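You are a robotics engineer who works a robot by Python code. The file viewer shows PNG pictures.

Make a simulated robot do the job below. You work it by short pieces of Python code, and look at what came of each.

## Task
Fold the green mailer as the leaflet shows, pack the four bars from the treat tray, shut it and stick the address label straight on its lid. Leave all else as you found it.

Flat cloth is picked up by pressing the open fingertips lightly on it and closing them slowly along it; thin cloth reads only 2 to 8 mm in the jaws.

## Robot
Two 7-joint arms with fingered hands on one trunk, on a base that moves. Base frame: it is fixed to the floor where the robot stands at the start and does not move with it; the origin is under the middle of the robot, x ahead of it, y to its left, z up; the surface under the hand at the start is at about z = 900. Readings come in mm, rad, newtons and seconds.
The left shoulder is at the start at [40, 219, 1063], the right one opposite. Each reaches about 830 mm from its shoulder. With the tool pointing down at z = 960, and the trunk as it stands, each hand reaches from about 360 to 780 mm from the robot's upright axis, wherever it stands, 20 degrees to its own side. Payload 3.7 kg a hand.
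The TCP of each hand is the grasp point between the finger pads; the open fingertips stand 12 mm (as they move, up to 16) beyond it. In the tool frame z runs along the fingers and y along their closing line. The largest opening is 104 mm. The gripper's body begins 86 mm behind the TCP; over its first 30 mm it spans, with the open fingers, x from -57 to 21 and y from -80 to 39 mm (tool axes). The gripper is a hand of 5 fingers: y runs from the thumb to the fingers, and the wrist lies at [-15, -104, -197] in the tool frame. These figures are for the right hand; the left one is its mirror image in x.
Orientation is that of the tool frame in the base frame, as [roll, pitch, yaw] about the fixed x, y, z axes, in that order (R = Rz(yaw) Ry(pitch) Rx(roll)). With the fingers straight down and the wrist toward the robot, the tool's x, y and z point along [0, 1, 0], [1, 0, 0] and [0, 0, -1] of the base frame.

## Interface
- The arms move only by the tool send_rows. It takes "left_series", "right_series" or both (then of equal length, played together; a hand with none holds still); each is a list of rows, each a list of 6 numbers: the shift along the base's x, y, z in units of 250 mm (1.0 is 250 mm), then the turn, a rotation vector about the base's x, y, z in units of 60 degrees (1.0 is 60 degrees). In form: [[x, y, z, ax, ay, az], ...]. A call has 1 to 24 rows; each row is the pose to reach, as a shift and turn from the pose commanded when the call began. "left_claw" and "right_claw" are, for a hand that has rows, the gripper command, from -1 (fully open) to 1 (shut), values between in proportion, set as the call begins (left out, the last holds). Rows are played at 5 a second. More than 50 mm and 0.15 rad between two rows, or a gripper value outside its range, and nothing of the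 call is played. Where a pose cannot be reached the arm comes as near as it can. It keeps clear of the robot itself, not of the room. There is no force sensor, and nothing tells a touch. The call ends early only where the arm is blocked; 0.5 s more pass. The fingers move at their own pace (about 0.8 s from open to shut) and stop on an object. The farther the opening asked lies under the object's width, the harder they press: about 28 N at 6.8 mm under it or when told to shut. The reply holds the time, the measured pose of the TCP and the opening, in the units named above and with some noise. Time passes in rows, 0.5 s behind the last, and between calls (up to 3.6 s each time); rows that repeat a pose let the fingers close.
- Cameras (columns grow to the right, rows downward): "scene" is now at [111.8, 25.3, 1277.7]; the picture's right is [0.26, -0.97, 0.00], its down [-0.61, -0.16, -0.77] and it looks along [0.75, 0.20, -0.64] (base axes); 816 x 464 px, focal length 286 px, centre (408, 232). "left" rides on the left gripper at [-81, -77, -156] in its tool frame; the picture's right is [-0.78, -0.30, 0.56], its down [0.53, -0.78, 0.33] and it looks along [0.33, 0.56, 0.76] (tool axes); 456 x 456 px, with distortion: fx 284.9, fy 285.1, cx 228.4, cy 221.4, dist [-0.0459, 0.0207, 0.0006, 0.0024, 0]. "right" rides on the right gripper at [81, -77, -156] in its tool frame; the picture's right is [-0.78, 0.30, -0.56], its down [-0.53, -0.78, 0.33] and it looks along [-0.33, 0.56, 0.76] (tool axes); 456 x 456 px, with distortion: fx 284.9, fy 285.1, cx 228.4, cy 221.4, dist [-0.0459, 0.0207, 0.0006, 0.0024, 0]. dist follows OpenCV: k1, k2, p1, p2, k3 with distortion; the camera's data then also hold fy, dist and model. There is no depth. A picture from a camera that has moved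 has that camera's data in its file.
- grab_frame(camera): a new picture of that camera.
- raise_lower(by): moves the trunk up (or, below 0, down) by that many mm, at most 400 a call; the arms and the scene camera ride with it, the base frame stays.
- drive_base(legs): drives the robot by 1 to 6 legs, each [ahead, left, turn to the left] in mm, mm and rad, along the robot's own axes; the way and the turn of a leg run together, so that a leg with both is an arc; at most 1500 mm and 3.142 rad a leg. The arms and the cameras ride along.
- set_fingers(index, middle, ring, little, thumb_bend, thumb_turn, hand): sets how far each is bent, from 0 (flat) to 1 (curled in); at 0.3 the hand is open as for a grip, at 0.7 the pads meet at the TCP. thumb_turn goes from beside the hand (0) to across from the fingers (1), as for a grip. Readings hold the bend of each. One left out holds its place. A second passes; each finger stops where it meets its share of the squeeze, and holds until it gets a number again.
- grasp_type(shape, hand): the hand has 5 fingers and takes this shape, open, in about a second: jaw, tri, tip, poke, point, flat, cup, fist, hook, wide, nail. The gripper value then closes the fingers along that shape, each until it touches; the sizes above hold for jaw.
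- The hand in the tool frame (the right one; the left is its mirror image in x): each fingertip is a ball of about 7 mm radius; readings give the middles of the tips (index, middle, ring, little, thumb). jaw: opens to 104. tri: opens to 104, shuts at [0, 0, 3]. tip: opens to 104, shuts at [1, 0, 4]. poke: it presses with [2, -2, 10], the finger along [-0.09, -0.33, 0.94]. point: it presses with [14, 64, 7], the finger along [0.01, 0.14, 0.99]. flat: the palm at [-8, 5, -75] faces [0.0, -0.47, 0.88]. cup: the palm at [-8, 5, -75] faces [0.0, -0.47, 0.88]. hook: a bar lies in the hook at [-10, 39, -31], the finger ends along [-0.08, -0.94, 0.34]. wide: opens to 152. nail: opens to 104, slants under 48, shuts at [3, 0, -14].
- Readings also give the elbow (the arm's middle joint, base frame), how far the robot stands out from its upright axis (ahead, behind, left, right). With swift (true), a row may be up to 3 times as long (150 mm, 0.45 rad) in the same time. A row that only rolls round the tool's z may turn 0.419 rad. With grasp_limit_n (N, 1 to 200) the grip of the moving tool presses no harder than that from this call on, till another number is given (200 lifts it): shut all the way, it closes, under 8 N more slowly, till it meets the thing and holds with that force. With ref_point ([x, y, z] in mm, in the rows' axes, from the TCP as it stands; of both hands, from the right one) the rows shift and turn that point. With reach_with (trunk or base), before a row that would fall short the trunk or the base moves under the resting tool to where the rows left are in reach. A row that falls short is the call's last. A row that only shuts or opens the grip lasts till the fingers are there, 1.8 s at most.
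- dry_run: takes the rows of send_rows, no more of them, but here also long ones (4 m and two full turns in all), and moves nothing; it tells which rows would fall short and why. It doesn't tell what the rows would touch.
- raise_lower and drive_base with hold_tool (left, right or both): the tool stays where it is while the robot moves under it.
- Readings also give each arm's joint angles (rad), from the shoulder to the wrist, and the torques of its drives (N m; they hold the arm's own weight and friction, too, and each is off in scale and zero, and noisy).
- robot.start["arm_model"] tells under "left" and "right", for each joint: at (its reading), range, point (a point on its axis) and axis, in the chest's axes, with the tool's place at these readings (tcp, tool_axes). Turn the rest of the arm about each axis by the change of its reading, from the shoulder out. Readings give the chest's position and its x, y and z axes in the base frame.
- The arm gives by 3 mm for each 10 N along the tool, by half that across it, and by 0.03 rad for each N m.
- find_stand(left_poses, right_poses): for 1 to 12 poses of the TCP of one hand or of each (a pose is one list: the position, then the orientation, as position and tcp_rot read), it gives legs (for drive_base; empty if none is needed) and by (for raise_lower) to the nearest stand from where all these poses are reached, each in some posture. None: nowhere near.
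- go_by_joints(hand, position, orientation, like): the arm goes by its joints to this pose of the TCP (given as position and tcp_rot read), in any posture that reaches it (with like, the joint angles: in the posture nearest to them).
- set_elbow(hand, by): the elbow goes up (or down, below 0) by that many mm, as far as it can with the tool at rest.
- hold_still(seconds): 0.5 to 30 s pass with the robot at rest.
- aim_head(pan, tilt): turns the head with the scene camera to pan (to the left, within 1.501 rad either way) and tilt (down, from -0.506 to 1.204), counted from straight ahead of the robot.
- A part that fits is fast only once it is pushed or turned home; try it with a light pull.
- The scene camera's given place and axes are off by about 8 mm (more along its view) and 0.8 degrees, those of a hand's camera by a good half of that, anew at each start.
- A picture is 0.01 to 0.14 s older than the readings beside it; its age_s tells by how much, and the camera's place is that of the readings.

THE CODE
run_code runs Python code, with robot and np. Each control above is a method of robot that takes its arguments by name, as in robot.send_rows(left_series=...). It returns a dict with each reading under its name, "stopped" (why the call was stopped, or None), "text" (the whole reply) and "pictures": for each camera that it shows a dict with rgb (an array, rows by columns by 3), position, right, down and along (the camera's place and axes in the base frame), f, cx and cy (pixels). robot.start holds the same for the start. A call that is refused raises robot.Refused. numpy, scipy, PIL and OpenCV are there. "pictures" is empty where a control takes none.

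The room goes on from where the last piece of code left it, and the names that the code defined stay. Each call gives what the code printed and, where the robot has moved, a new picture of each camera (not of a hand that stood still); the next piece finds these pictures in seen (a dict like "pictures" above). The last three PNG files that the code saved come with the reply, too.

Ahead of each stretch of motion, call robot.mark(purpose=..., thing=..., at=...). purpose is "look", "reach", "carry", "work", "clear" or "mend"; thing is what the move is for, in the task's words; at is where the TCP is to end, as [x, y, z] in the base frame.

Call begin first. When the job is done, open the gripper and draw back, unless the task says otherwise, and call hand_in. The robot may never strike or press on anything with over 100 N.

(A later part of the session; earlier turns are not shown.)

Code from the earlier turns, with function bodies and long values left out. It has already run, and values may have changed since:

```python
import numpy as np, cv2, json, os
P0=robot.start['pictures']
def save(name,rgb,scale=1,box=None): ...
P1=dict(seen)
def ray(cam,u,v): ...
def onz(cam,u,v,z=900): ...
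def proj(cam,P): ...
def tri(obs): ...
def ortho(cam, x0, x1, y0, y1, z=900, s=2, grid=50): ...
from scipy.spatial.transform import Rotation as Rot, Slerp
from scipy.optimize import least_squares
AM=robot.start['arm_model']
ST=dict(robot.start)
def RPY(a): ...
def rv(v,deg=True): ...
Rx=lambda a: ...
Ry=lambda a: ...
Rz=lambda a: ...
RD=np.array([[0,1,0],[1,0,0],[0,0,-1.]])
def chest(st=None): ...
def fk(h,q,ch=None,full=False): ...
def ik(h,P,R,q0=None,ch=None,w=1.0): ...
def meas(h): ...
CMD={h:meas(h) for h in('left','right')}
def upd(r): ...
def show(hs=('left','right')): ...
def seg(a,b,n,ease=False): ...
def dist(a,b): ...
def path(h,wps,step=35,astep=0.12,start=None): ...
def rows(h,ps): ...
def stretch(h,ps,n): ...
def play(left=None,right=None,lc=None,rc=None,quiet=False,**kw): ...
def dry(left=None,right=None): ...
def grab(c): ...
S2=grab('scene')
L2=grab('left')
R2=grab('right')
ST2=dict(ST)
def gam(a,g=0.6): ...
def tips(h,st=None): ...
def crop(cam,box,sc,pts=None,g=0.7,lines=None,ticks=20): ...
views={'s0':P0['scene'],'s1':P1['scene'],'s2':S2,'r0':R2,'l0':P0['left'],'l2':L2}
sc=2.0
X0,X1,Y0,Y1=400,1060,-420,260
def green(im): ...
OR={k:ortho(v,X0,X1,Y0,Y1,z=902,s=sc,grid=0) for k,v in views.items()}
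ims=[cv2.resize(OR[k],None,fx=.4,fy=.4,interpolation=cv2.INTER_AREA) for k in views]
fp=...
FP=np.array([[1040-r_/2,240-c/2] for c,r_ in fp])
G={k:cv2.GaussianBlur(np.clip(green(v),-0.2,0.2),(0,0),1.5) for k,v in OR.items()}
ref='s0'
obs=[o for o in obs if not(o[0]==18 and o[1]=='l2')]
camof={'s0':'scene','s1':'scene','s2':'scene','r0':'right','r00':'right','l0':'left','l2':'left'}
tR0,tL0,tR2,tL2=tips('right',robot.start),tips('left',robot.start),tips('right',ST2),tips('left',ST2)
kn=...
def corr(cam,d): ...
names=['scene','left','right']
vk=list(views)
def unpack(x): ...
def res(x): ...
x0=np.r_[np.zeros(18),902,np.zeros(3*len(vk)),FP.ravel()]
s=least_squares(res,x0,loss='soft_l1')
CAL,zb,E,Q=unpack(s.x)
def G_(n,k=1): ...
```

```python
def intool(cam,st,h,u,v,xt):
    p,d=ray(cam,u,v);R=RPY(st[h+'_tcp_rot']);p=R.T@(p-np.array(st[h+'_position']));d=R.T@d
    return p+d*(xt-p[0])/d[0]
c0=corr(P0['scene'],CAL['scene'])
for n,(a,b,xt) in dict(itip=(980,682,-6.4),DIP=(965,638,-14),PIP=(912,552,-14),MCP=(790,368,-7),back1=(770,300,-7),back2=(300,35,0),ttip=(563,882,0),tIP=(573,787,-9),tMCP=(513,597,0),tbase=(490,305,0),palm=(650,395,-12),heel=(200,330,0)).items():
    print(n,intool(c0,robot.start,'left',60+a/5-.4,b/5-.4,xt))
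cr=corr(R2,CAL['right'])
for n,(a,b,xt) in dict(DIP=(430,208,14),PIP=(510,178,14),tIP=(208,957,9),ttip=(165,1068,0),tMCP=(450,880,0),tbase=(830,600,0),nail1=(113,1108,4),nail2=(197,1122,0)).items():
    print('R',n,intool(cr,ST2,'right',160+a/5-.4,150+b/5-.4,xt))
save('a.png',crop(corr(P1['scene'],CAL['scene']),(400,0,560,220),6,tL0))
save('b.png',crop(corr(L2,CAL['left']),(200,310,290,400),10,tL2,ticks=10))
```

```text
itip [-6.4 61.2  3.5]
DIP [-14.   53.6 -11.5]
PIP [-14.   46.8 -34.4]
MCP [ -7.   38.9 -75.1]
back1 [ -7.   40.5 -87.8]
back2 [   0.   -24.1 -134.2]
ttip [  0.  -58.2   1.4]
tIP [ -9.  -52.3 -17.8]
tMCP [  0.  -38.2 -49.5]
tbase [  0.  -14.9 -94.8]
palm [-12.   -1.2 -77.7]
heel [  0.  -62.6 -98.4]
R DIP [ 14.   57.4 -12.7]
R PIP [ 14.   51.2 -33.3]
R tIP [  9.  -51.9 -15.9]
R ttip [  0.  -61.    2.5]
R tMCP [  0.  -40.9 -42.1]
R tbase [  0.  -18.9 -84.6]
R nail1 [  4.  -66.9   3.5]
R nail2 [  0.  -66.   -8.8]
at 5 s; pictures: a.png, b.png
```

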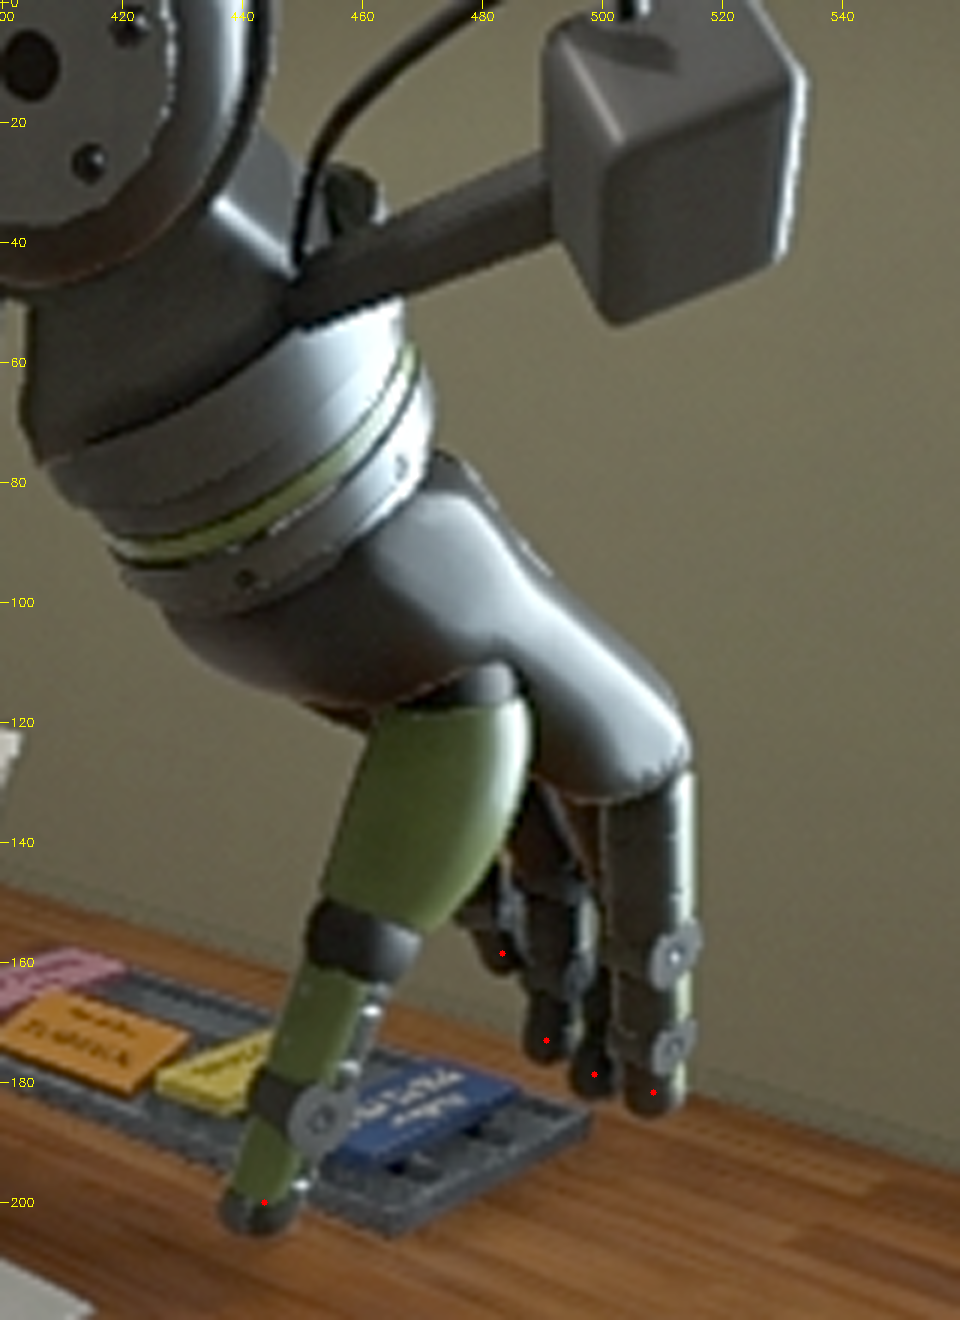

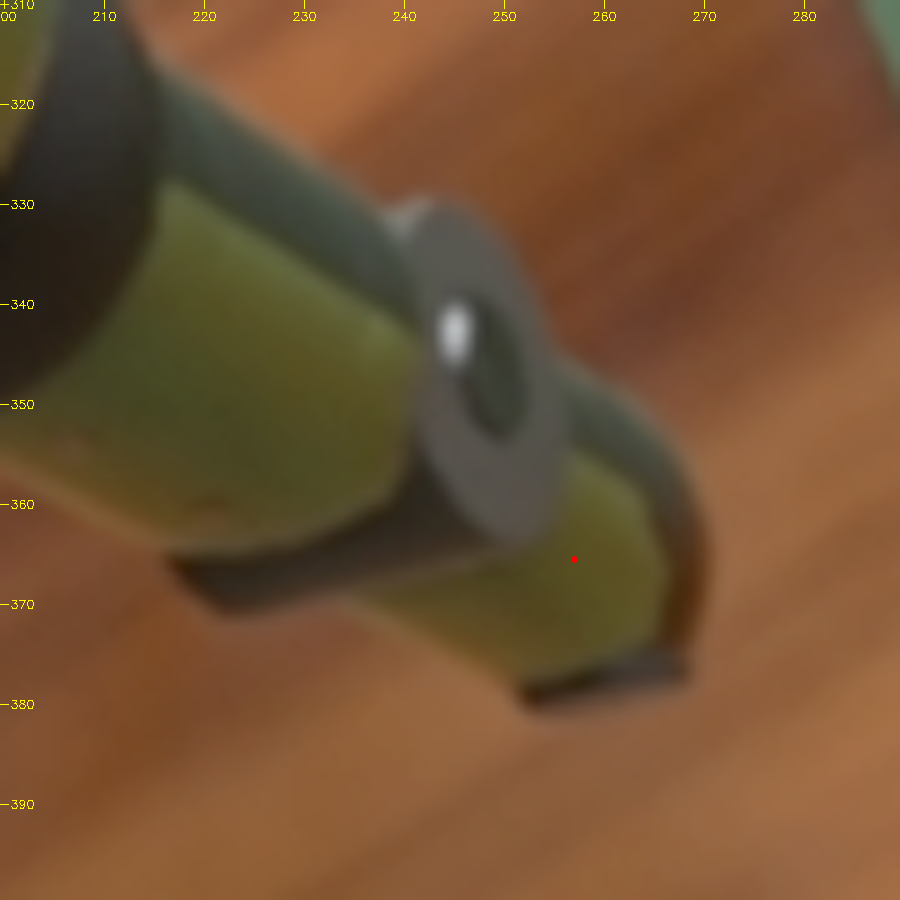

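```python
def TR(yaw=0,pitch=0,roll=0): return Rz(yaw)@Ry(-pitch)@Rx(roll)@RD
def margin(h,q):
    rg=np.array(AM[h]['range']);return np.minimum(q-rg[:,0],rg[:,1]-q)
def test(h,P,R,ch,q0=None):
    q,e,ea=ik(h,np.array(P,float),R,q0=q0,ch=ch);pts=fk(h,q,ch,True)[2]
    return f"{h} {P} e={e:.0f}/{ea:.0f} q={np.round(q,2).tolist()} m={margin(h,q).min():.2f} elb={pts[3].round()} wr={pts[5].round()}"
for dz in (0,110):
    ch=(np.array([1.4,-78,1062.5+dz]),np.eye(3));print(dz)
    for h,P,R in [('left',(640,-10,910),TR(-70)),('left',(530,-10,910),TR(-70)),('right',(363,-140,905),TR(0,0)),('right',(363,-140,905),TR(0,40)),('right',(400,-140,905),TR(20,40)),('right',(480,-140,970),TR(0,-25)),
      ('right',(760,-265,910),TR(70,30)),('right',(700,-230,905),TR(0,0)),('right',(600,-150,970),TR(0,0)),('right',(520,-370,905),TR(90,0)),('right',(520,-370,905),TR(90,40)),('right',(520,-160,1000),TR(90,-20)),('left',(520,210,905),TR(-90,40))]:
        print(test(h,P,R,ch))
```

```text
0
left (640, -10, 910) e=0/0 q=[1.45, 0.23, -0.99, 0.76, 1.53, -1.38, -0.77] m=0.62 elb=[ 352.  195. 1036.] wr=[ 618.   93. 1107.]
left (530, -10, 910) e=0/0 q=[1.33, 0.55, -1.06, 1.51, 1.55, -1.33, -0.34] m=0.68 elb=[ 315.  290. 1007.] wr=[ 508.   93. 1107.]
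right (363, -140, 905) e=0/0 q=[1.57, 0.52, -1.41, 2.38, 1.05, -1.84, 1.75] m=0.13 elb=[ 325. -439. 1067.] wr=[ 259. -155. 1102.]
right (363, -140, 905) e=17/4 q=[2.08, -0.15, -2.26, 2.51, 0.76, -2.01, 2.79] m=0.00 elb=[ 318. -236. 1204.] wr=[ 164. -126.  980.]
right (400, -140, 905) e=28/0 q=[1.03, 0.77, -1.43, 2.51, -0.16, -1.37, 1.36] m=0.00 elb=[ 247. -506.  940.] wr=[ 235. -215.  979.]
right (480, -140, 970) e=0/0 q=[1.68, 0.39, -1.3, 1.52, 1.46, -1.8, 1.1] m=0.21 elb=[ 339. -401. 1100.] wr=[ 469. -155. 1193.]
right (760, -265, 910) e=34/11 q=[1.48, 0.26, -0.98, 0.13, 2.16, -1.2, -1.54] m=0.10 elb=[ 351. -365. 1045.] wr=[ 637. -426. 1029.]
right (700, -230, 905) e=0/0 q=[1.57, 0.36, -1.41, 0.96, 1.1, -1.17, 0.65] m=0.76 elb=[ 344. -392. 1066.] wr=[ 596. -245. 1102.]
right (600, -150, 970) e=0/0 q=[1.68, 0.4, -1.39, 1.44, 1.09, -1.47, 1.02] m=0.54 elb=[ 338. -403. 1099.] wr=[ 496. -165. 1167.]
right (520, -370, 905) e=0/0 q=[1.26, 0.81, -0.84, 1.2, 1.8, -1.73, -1.17] m=0.28 elb=[ 262. -519. 1005.] wr=[ 535. -474. 1102.]
right (520, -370, 905) e=0/0 q=[0.97, 0.66, -0.24, 0.85, 1.99, -1.89, -1.38] m=0.12 elb=[ 260. -488.  935.] wr=[ 535. -577.  989.]
right (520, -160, 1000) e=0/0 q=[1.63, 0.3, -1.1, 1.17, 1.63, -1.81, -0.65] m=0.20 elb=[ 347. -375. 1091.] wr=[ 535. -191. 1221.]
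left (520, 210, 905) e=0/0 q=[0.96, 0.65, -0.24, 0.86, 1.99, -1.88, -1.38] m=0.12 elb=[260. 329. 934.] wr=[535. 417. 989.]
110
left (640, -10, 910) e=0/0 q=[1.27, 0.22, -1.02, 0.74, 1.51, -1.22, -0.88] m=0.62 elb=[ 343.  193. 1092.] wr=[ 618.   93. 1107.]
left (530, -10, 910) e=0/0 q=[1.17, 0.57, -1.17, 1.49, 1.48, -1.12, -0.43] m=0.89 elb=[ 299.  296. 1073.] wr=[ 508.   93. 1107.]
right (363, -140, 905) e=0/0 q=[1.33, 0.54, -1.64, 2.36, 0.66, -1.73, 1.77] m=0.15 elb=[ 315. -443. 1104.] wr=[ 259. -155. 1102.]
right (363, -140, 905) e=0/0 q=[0.93, 0.47, -1.91, 2.4, -0.61, -2.01, 1.64] m=0.00 elb=[ 269. -426.  993.] wr=[ 156. -155.  989.]
right (400, -140, 905) e=0/0 q=[1.22, 0.74, -2.08, 2.39, -0.55, -1.43, 1.81] m=0.12 elb=[ 269. -498. 1078.] wr=[ 211. -225.  989.]
right (480, -140, 970) e=0/0 q=[1.5, 0.43, -1.41, 1.61, 1.32, -1.62, 1.15] m=0.38 elb=[ 336. -414. 1154.] wr=[ 469. -155. 1193.]
right (760, -265, 910) e=42/13 q=[1.37, 0.26, -1.87, 0.13, -0.01, 1.07, 1.38] m=0.10 elb=[ 344. -361. 1104.] wr=[ 625. -418. 1041.]
right (700, -230, 905) e=0/0 q=[1.4, 0.35, -1.48, 0.94, 1.01, -0.98, 0.72] m=0.75 elb=[ 341. -389. 1124.] wr=[ 596. -245. 1102.]
right (600, -150, 970) e=0/0 q=[1.5, 0.43, -1.49, 1.5, 0.93, -1.32, 1.13] m=0.69 elb=[ 337. -411. 1153.] wr=[ 496. -165. 1167.]
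right (520, -370, 905) e=0/0 q=[1.07, 0.82, -0.9, 1.18, 1.78, -1.54, -1.32] m=0.47 elb=[ 246. -519. 1074.] wr=[ 535. -474. 1102.]
right (520, -370, 905) e=0/0 q=[0.93, 0.61, -0.4, 0.57, 1.99, -1.86, -1.73] m=0.15 elb=[ 263. -474. 1030.] wr=[ 535. -577.  989.]
right (520, -160, 1000) e=0/0 q=[1.46, 0.38, -1.21, 1.31, 1.56, -1.61, -0.65] m=0.39 elb=[ 341. -397. 1145.] wr=[ 535. -191. 1221.]
left (520, 210, 905) e=0/0 q=[0.92, 0.6, -0.36, 0.58, 1.96, -1.86, -1.72] m=0.14 elb=[ 263.  314. 1027.] wr=[535. 417. 989.]
at 5 s; pictures: none, as the robot has not moved
```

```python
def sync():
    for h in CMD: CMD[h]=meas(h)
robot.mark(purpose="reach",thing="green mailer",at=[630,0,950])
upd(robot.drive_base(legs=[[0,-75,0]]));print(ST['robot x, y, heading'],ST['stopped'])
upd(robot.raise_lower(by=100))
upd(robot.aim_head(pan=0.0,tilt=0.75))
upd(robot.grasp_type(shape='nail',hand='right'))
sync();show()
print(ST['right_fingertips'],ST['right_bend'])
play(left=path('left',[([635,0,950],TR(-70))]),right=path('right',[([450,-150,990],TR(0,10))]),lc=-0.3,rc=0.2)
print(ST['right_fingertips'],ST['right_bend'],ST['left_fingertips'])
R3=G_('right',3);S3=G_('scene',3);L3=G_('left',3);ST3=dict(ST)
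save('a.png',crop(R3,(140,170,380,400),5,tips('right')))
```

```text
[-2.9, -72.0, -0.0] None
left p [ 531.5   33.9 1109.2] err [0. 0. 0.] rerr [0. 0. 0.] w 103.8 q [1.71, 0.57, -1.27, 1.75, 1.15, -1.66, 1.1] elb [311.7, 300.5, 1205.9]
right p [ 414.4 -174.4 1294.2] err [0. 0. 0.] rerr [0. 0. 0.] w 101.4 q [2.11, 0.48, -1.08, 1.68, 1.52, -2.02, 1.16] elb [282.0, -428.8, 1317.3]
t 11.2 stopped None chest [3.5, -75.3, 1158.9]
[[-0.4, 56.4, 3.5], [-9.2, -4.0, -42.3], [-25.0, -8.1, -51.5], [-37.2, -9.2, -55.5], [0.4, -59.4, 2.6]] [0.31, 0.9, 0.92, 0.93, 0.3, 0.97]
left p [634.7  -0.1 950. ] err [-0.3 -0.1  0. ] rerr [-0.1 -0.2  0.1] w 67.8 q [1.38, 0.31, -1.15, 0.86, 1.64, -1.24, -0.78] elb [342.3, 224.1, 1113.2]
right p [ 449.8 -153.1  989. ] err [-0.2 -3.1 -1. ] rerr [ 0.1  0.1 -0. ] w 42.5 q [1.68, 0.62, -1.66, 2.26, 0.8, -1.56, 1.67] elb [309.2, -463.0, 1193.0]
t 14.5 stopped None chest [4.3, -75.6, 1159.4]
[[1.1, 28.1, -13.6], [-8.9, -5.1, -47.8], [-25.4, -6.3, -54.3], [-36.1, -8.5, -61.4], [1.9, -28.9, -14.5]] [0.63, 0.93, 0.95, 0.96, 0.41, 1.0] [[-6.2, 41.5, 5.1], [11.0, 41.1, 3.6], [27.4, 40.5, -0.7], [42.3, 41.4, -11.9], [-0.5, -41.0, 2.8]]
at 15 s; pictures: scene, right, left, a.png
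```

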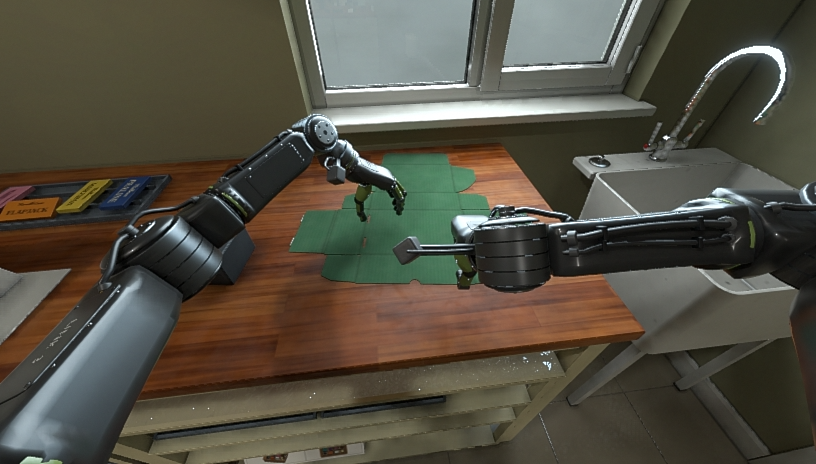

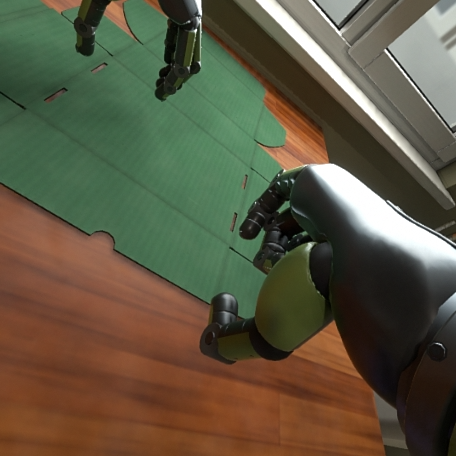

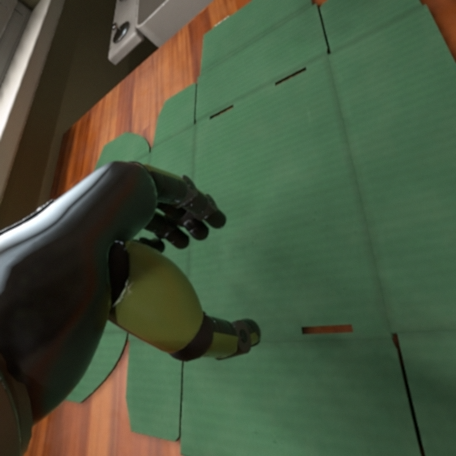

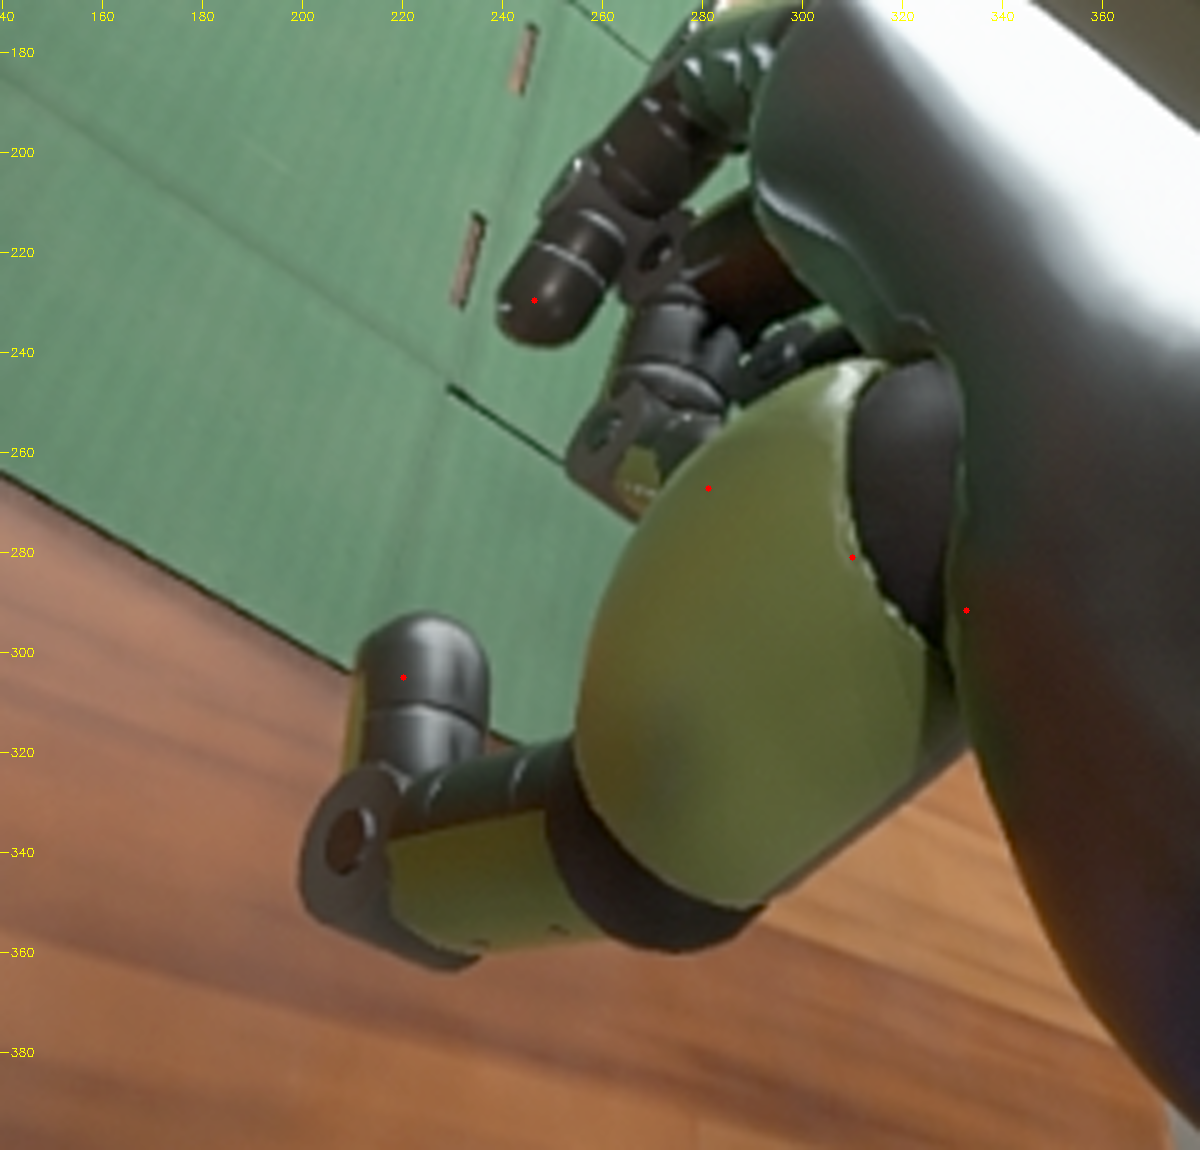

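```python
print('IP',intool(R3,ST3,'right',208.6,337.2,10.5),'tip',intool(R3,ST3,'right',140+423/5-.4,170+676/5-.4,1.9))
print('iDIP',intool(R3,ST3,'right',140+575/5-.4,170+178/5-.4,9),'iPIP',intool(R3,ST3,'right',140+680/5-.4,170+30/5-.4,11))
save('a.png',gam(ortho(R3,440,800,-260,100,z=901,s=3),0.8))
save('b.png',gam(ortho(L3,440,800,-260,100,z=901,s=3),0.8))
save('c.png',crop(R3,(20,0,240,130),6,tips('left')))
```

```text
IP [ 10.5 -51.8 -30.1] tip [  1.9 -29.3 -19.1]
iDIP [  9.   37.7 -28.3] iPIP [ 11.   53.2 -46.2]
at 15 s; pictures: a.png, b.png, c.png
```

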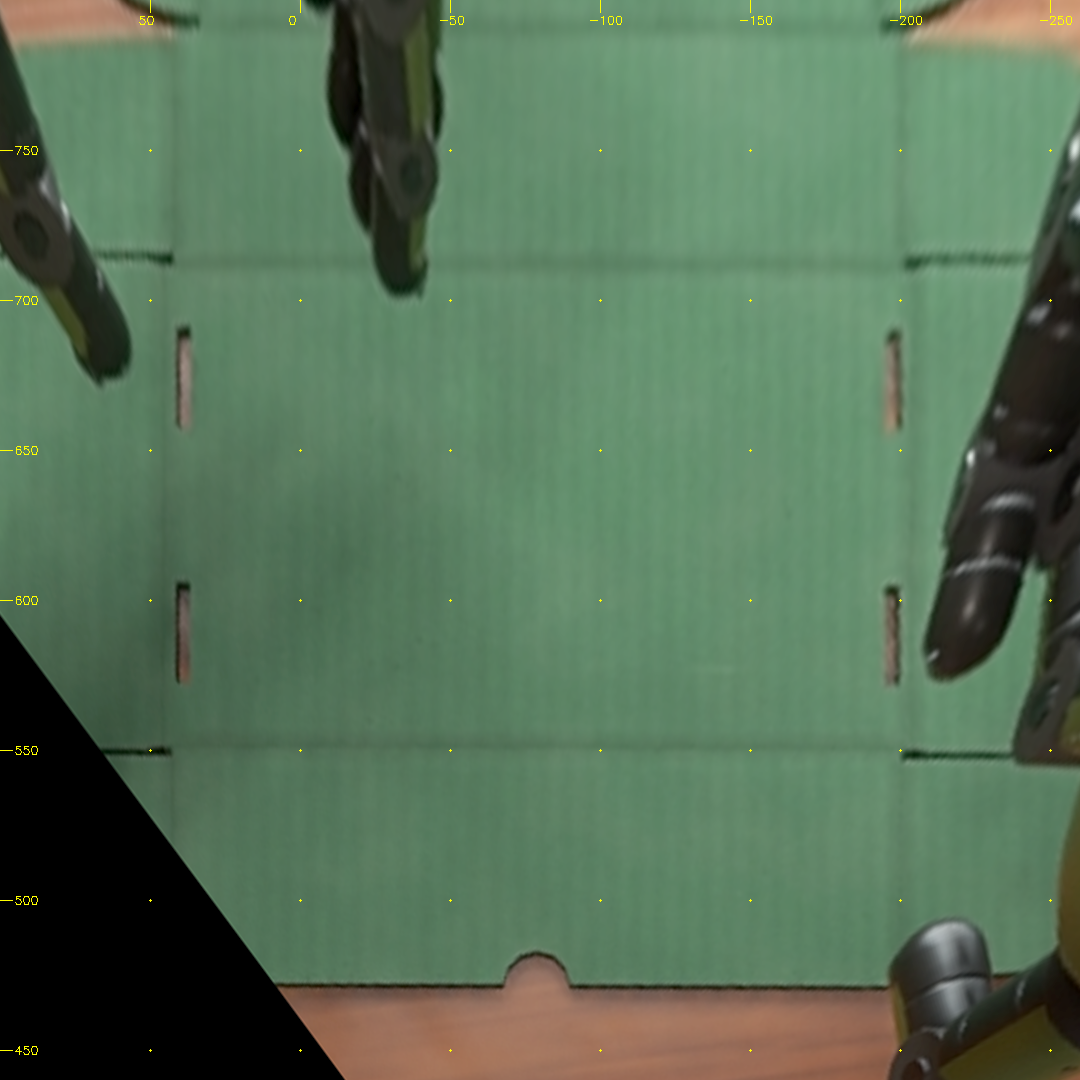

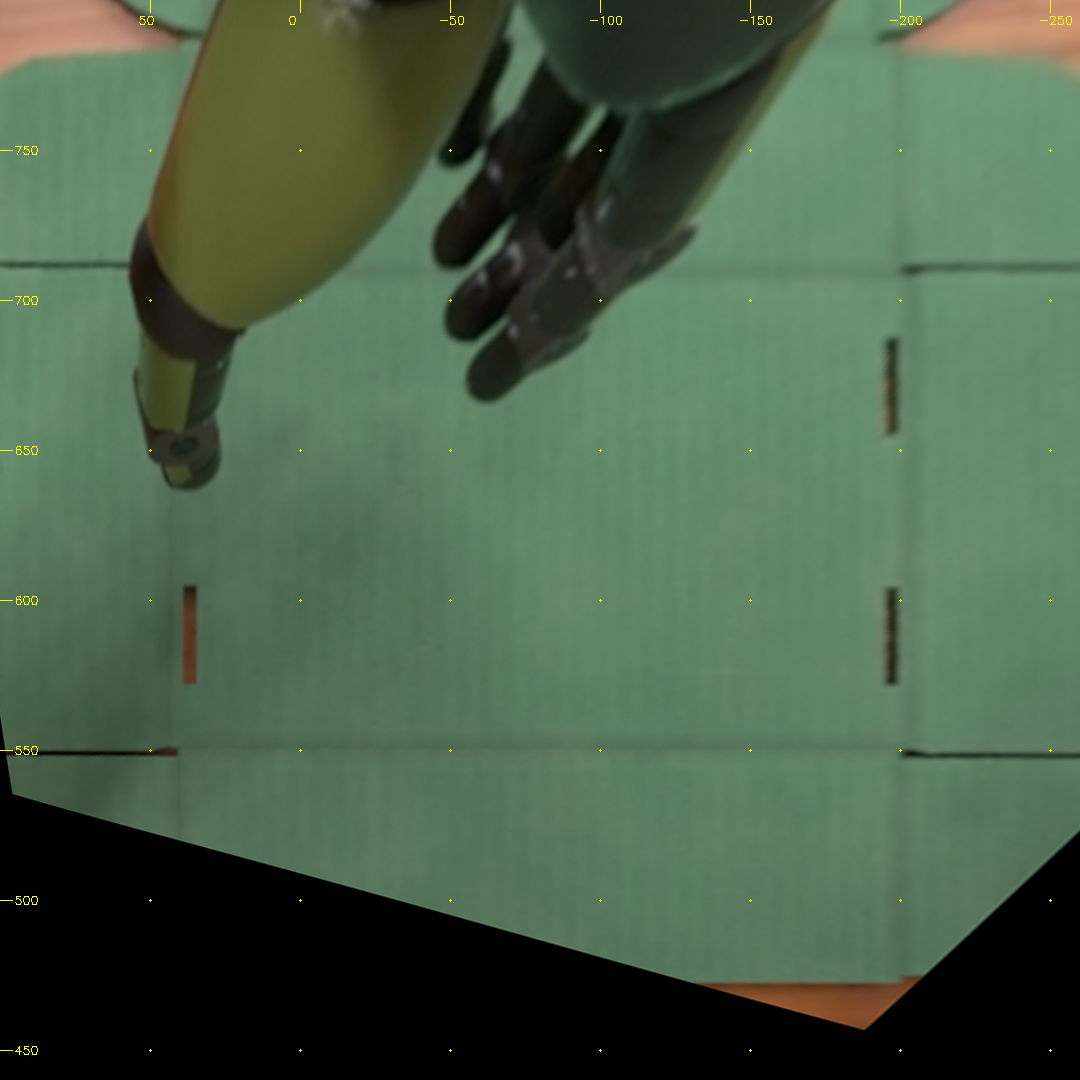

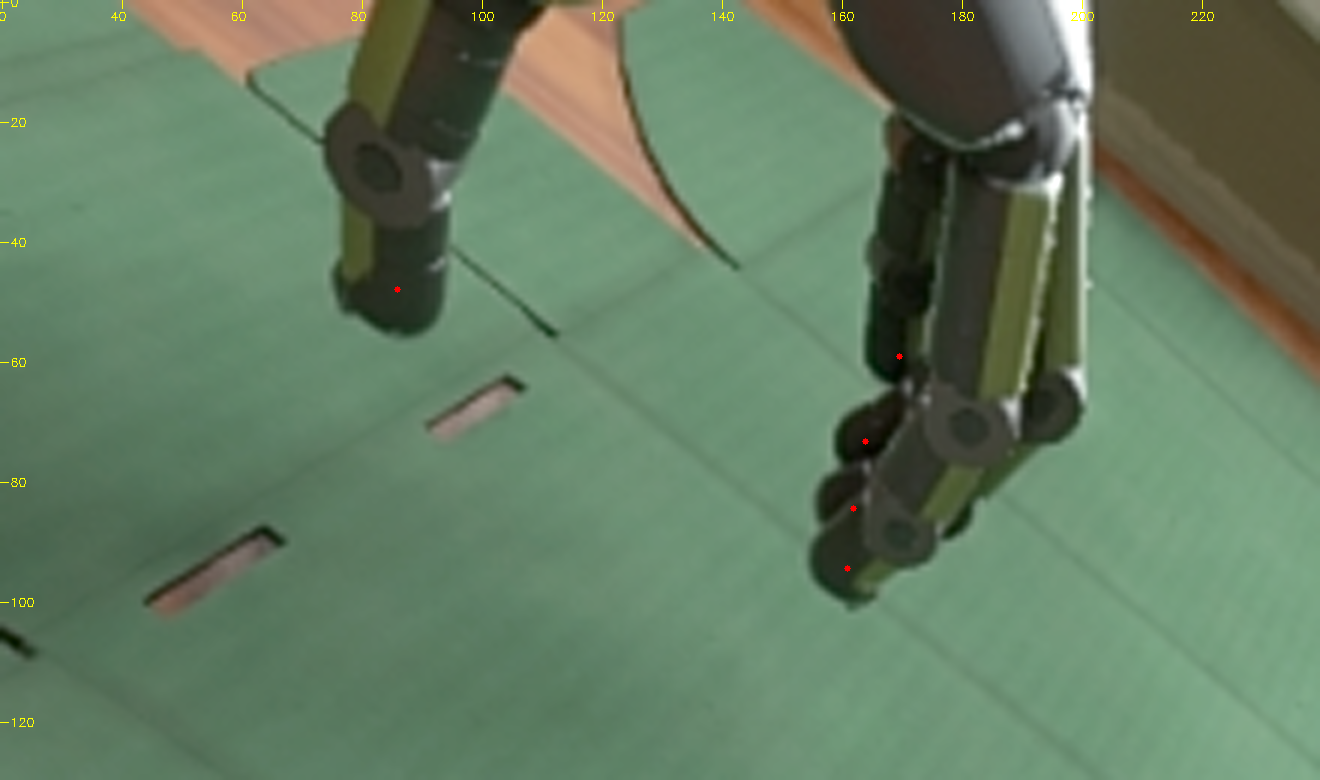

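```python
def tipT(h,i): return np.array(ST[h+'_fingertips'][i],float)
def at(tp,P,R): return (np.array(P,float)-R@np.array(tp),R)
TH=np.array([1.9,-29,-14.5])
Rf=TR(0,6)
robot.mark(purpose="reach",thing="green mailer front wall",at=at(TH,[458,-135,910],Rf)[0].tolist())
pl=path('left',[([635,-12,920],None,15),([635,-12,910],None,4)])
pr=path('right',[(*at(TH,[458,-135,920],Rf),25),(*at(TH,[458,-135,910],Rf),4)])
play(left=pl,right=pr)
print(tips('left'),ST['left_fingertips'],tips('right')[[0,4]],ST['right_fingertips'][4])
print(ST['left_joint torques'],ST3['left_joint torques'],ST['right_joint torques'])
```

```text
left p [634.7 -12.7 913.8] err [-0.3 -0.7  3.8] rerr [-0.4 -0.3  0.2] w 65.7 q [1.34, 0.28, -1.18, 0.83, 1.64, -1.17, -0.81] elb [343.5, 212.1, 1099.7]
right p [ 486.9 -139.6  898.9] err [-1.5 -2.7  0.3] rerr [-0.  -0.2 -0. ] w 42.5 q [1.52, 0.54, -1.78, 2.02, 0.66, -1.39, 1.65] elb [324.6, -439.5, 1144.3]
t 16.4 stopped None chest [2.4, -74.9, 1161.8]
[[642.6 -53.8 910.5]
 [659.  -46.5 911.2]
 [674.4 -41.2 914.9]
 [688.6 -36.8 926.2]
 [620.   26.6 910.1]] [[-6.8, 41.3, 3.6], [11.1, 40.1, 3.0], [27.4, 40.5, -0.7], [42.3, 41.4, -11.9], [-0.2, -42.0, 3.3]] [[ 513.4 -138.5  915.4]
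 [ 456.6 -137.7  910.2]] [1.9, -28.9, -14.5]
[14.81, -0.4, 2.88, 1.0, -0.08, 0.1, -0.21] [19.69, 0.77, 5.46, 2.58, 0.46, 0.57, -0.04] [13.92, -1.17, 3.99, 0.59, -0.48, -0.12, 0.03]
at 16 s; pictures: scene, right, left
```

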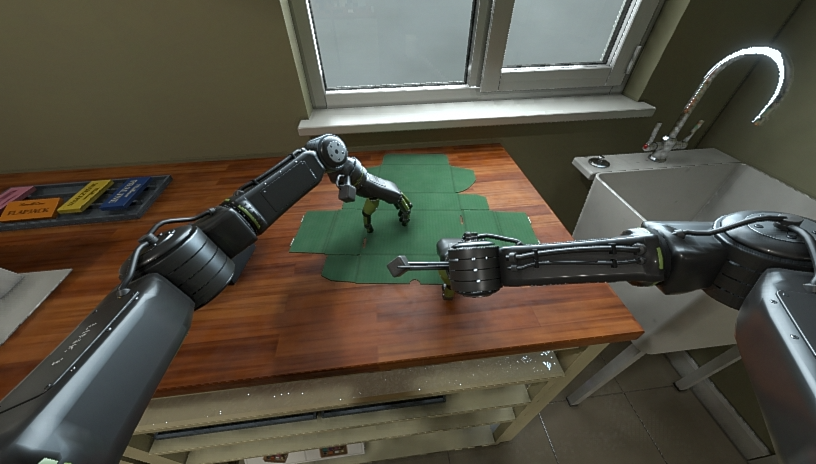

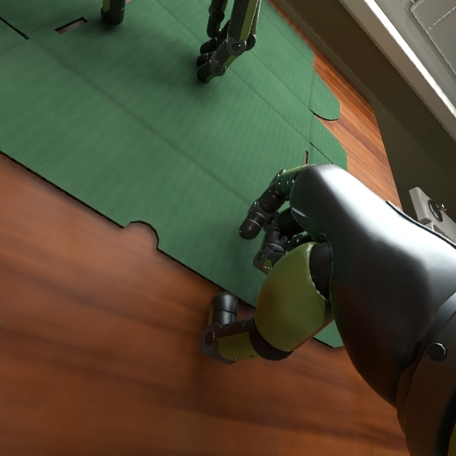

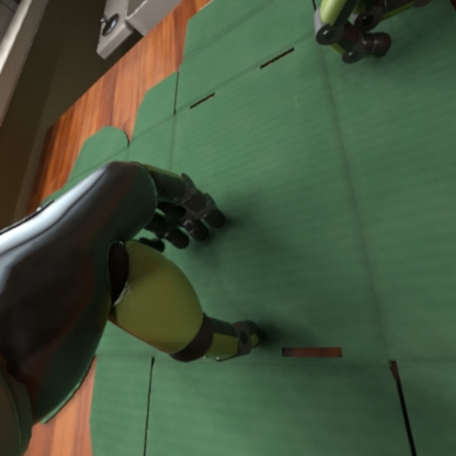

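```python
def rebase(h): CMD[h]=(meas(h)[0],CMD[h][1])
rebase('right')
robot.mark(purpose="work",thing="green mailer front wall",at=at(TH,[471,-137,907],Rf)[0].tolist())
play(right=path('right',[(*at(TH,[461,-137,907],Rf),3),(*at(TH,[471,-137,907],Rf),2.5)]))
print(tips('right')[[0,4]],ST['right_fingertips'][4],ST['right_joint torques'])
Rk=G_('right',3)
save('a.png',crop(Rk,(150,240,290,370),8,tips('right')))
```

```text
right p [ 501.7 -136.   896.3] err [0.3 2.9 0.7] rerr [-0.   0.2  0.1] w 41.8 q [1.51, 0.52, -1.77, 1.96, 0.67, -1.36, 1.62] elb [324.1, -435.9, 1140.7]
t 18.0 stopped None chest [3.0, -75.2, 1161.8]
[[ 528.3 -134.8  912.7]
 [ 470.4 -135.1  908. ]] [1.0, -30.0, -14.8] [14.29, 0.09, 3.72, -1.0, -0.88, -0.07, 0.18]
at 18 s; pictures: scene, right, a.png
```

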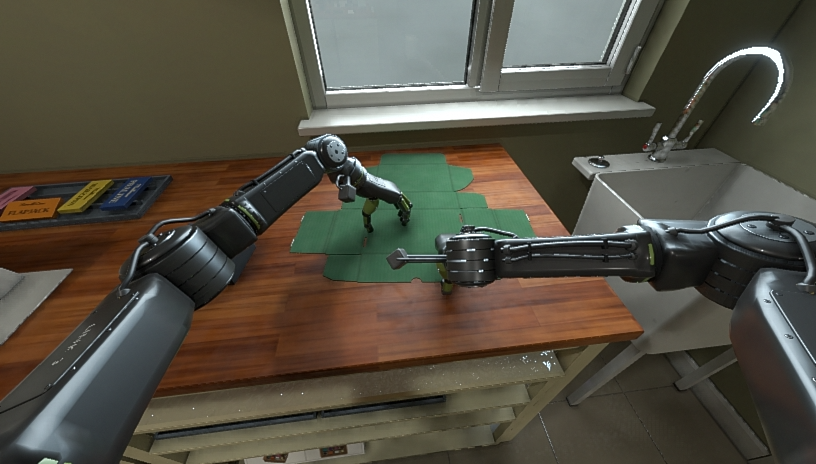

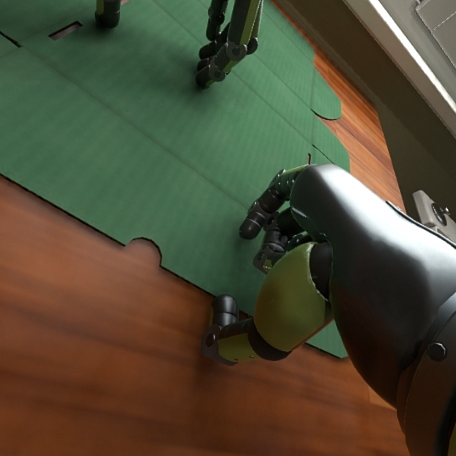

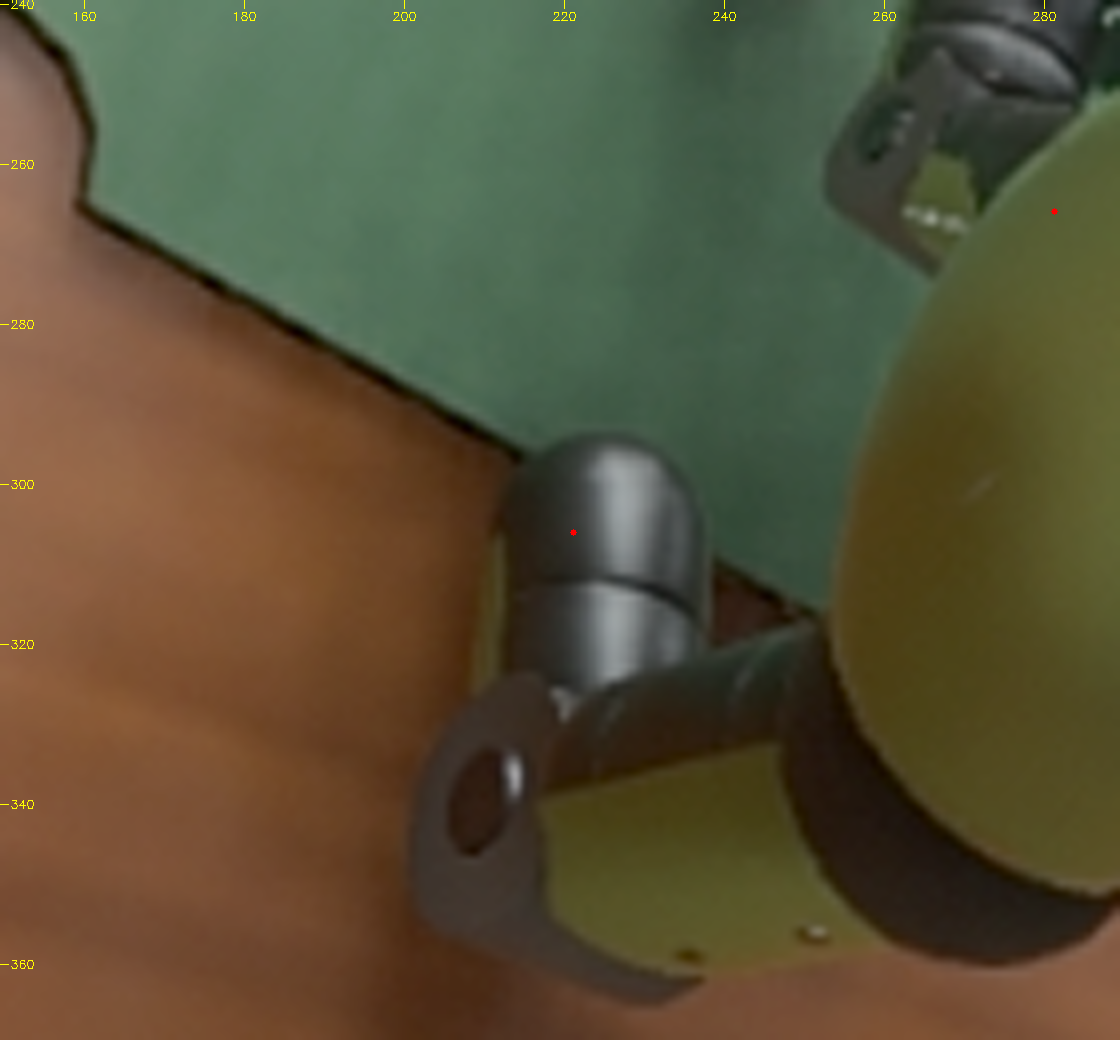

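```python
CMD['right']=(CMD['right'][0]+np.array([1.5,2.7,-0.3]),CMD['right'][1])
Lk=G_('left',2)
save('a.png',gam(ortho(Rk,440,800,-260,100,z=902,s=3),0.8))
save('b.png',gam(ortho(Lk,440,800,-260,100,z=902,s=3),0.8))
show()
```

```text
left p [634.6 -12.4 913.9] err [-0.4 -0.4  3.9] rerr [-0.5 -0.6  0.2] w 65.7 q [1.34, 0.28, -1.18, 0.83, 1.64, -1.16, -0.81] elb [343.5, 212.1, 1099.7]
right p [ 501.7 -136.   896.3] err [-1.2  0.2  1. ] rerr [-0.   0.2  0.1] w 41.8 q [1.51, 0.52, -1.77, 1.96, 0.67, -1.36, 1.62] elb [324.1, -435.9, 1140.7]
t 18.0 stopped None chest [3.0, -75.2, 1161.8]
at 18 s; pictures: a.png, b.png
```

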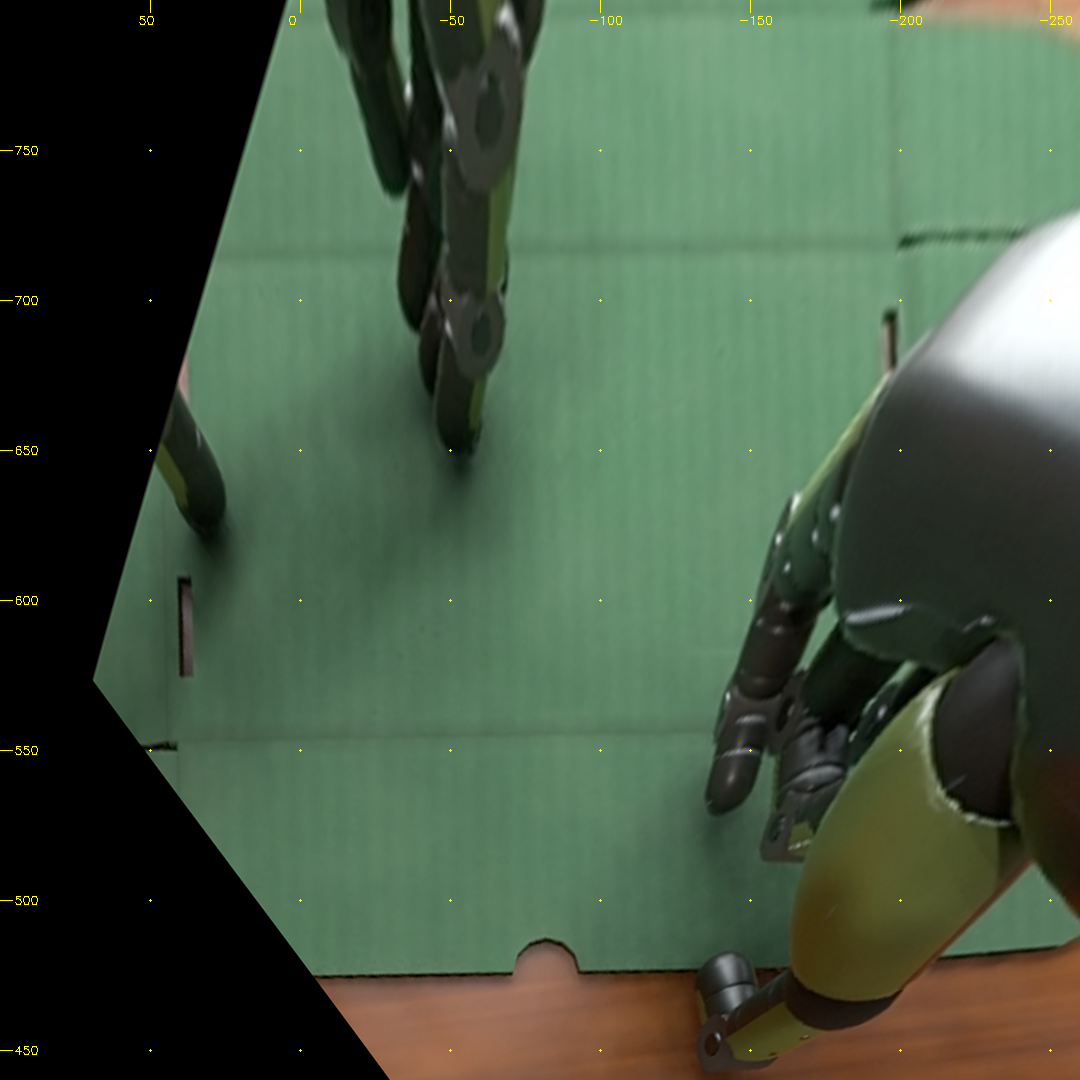

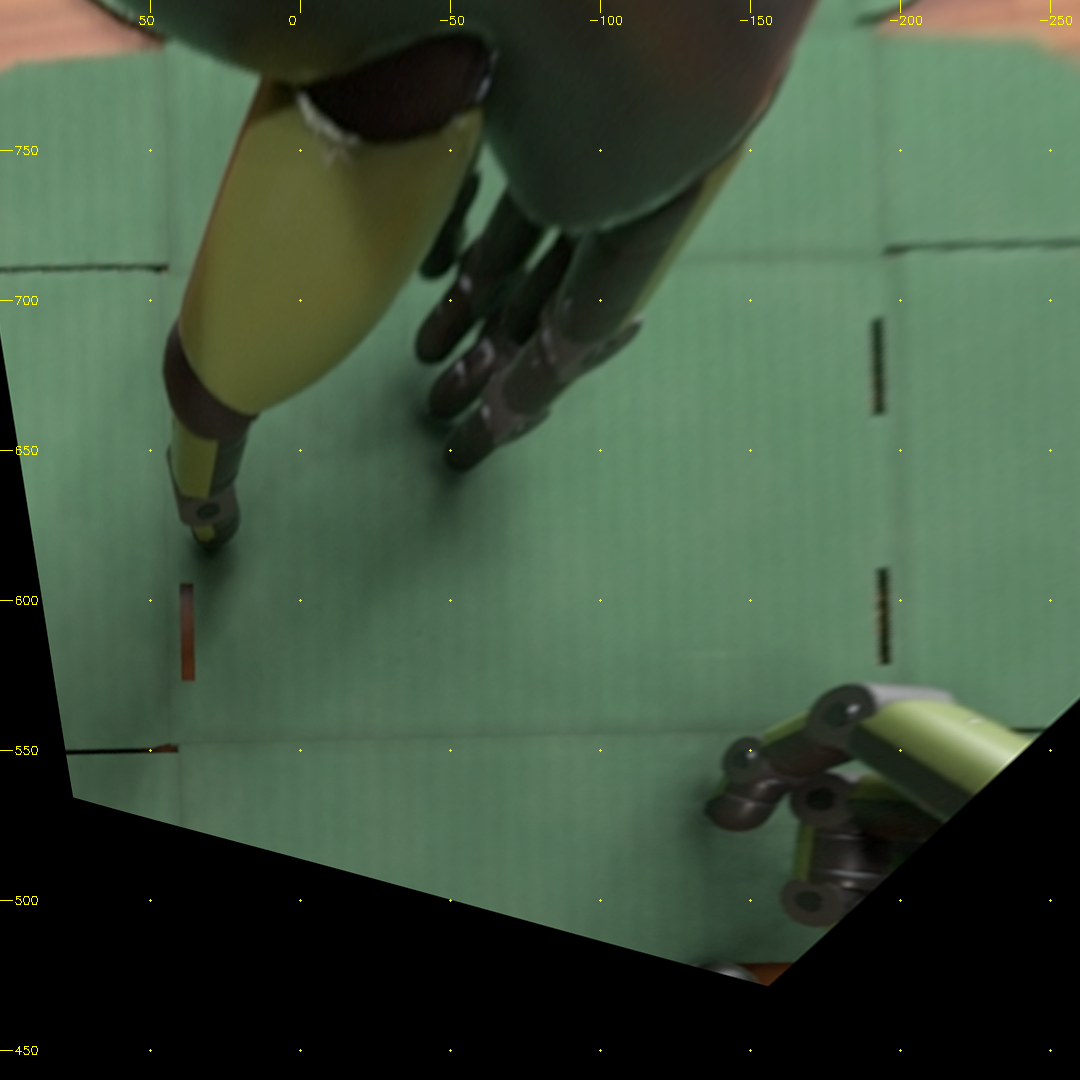

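```python
p0=CMD['right'][0].copy()
def arc_off(th,r=79.): return np.array([r*(1-np.cos(np.radians(th))),0,r*np.sin(np.radians(th))])
play(right=[(p0+arc_off(t),Rf) for t in (1.5,3,6,9,12)])
print(tips('right')[[0,4]],ST['right_fingertips'][4],ST['right_joint torques'])
Rk=G_('right',2)
save('a.png',crop(Rk,(100,200,360,380),4.5,tips('right')))
```

```text
right p [ 505.2 -138.9  911.3] err [ 0.6 -2.7 -0.4] rerr [-0.   0.1  0.1] w 41.7 q [1.54, 0.53, -1.74, 1.97, 0.7, -1.37, 1.6] elb [322.9, -436.6, 1147.9]
t 19.4 stopped None chest [2.7, -75.3, 1160.5]
[[ 531.7 -137.8  927.7]
 [ 475.4 -137.7  922.9]] [1.2, -28.4, -14.6] [14.96, -0.24, 3.84, 0.5, -0.49, -0.24, 0.17]
at 19 s; pictures: scene, right, a.png
```

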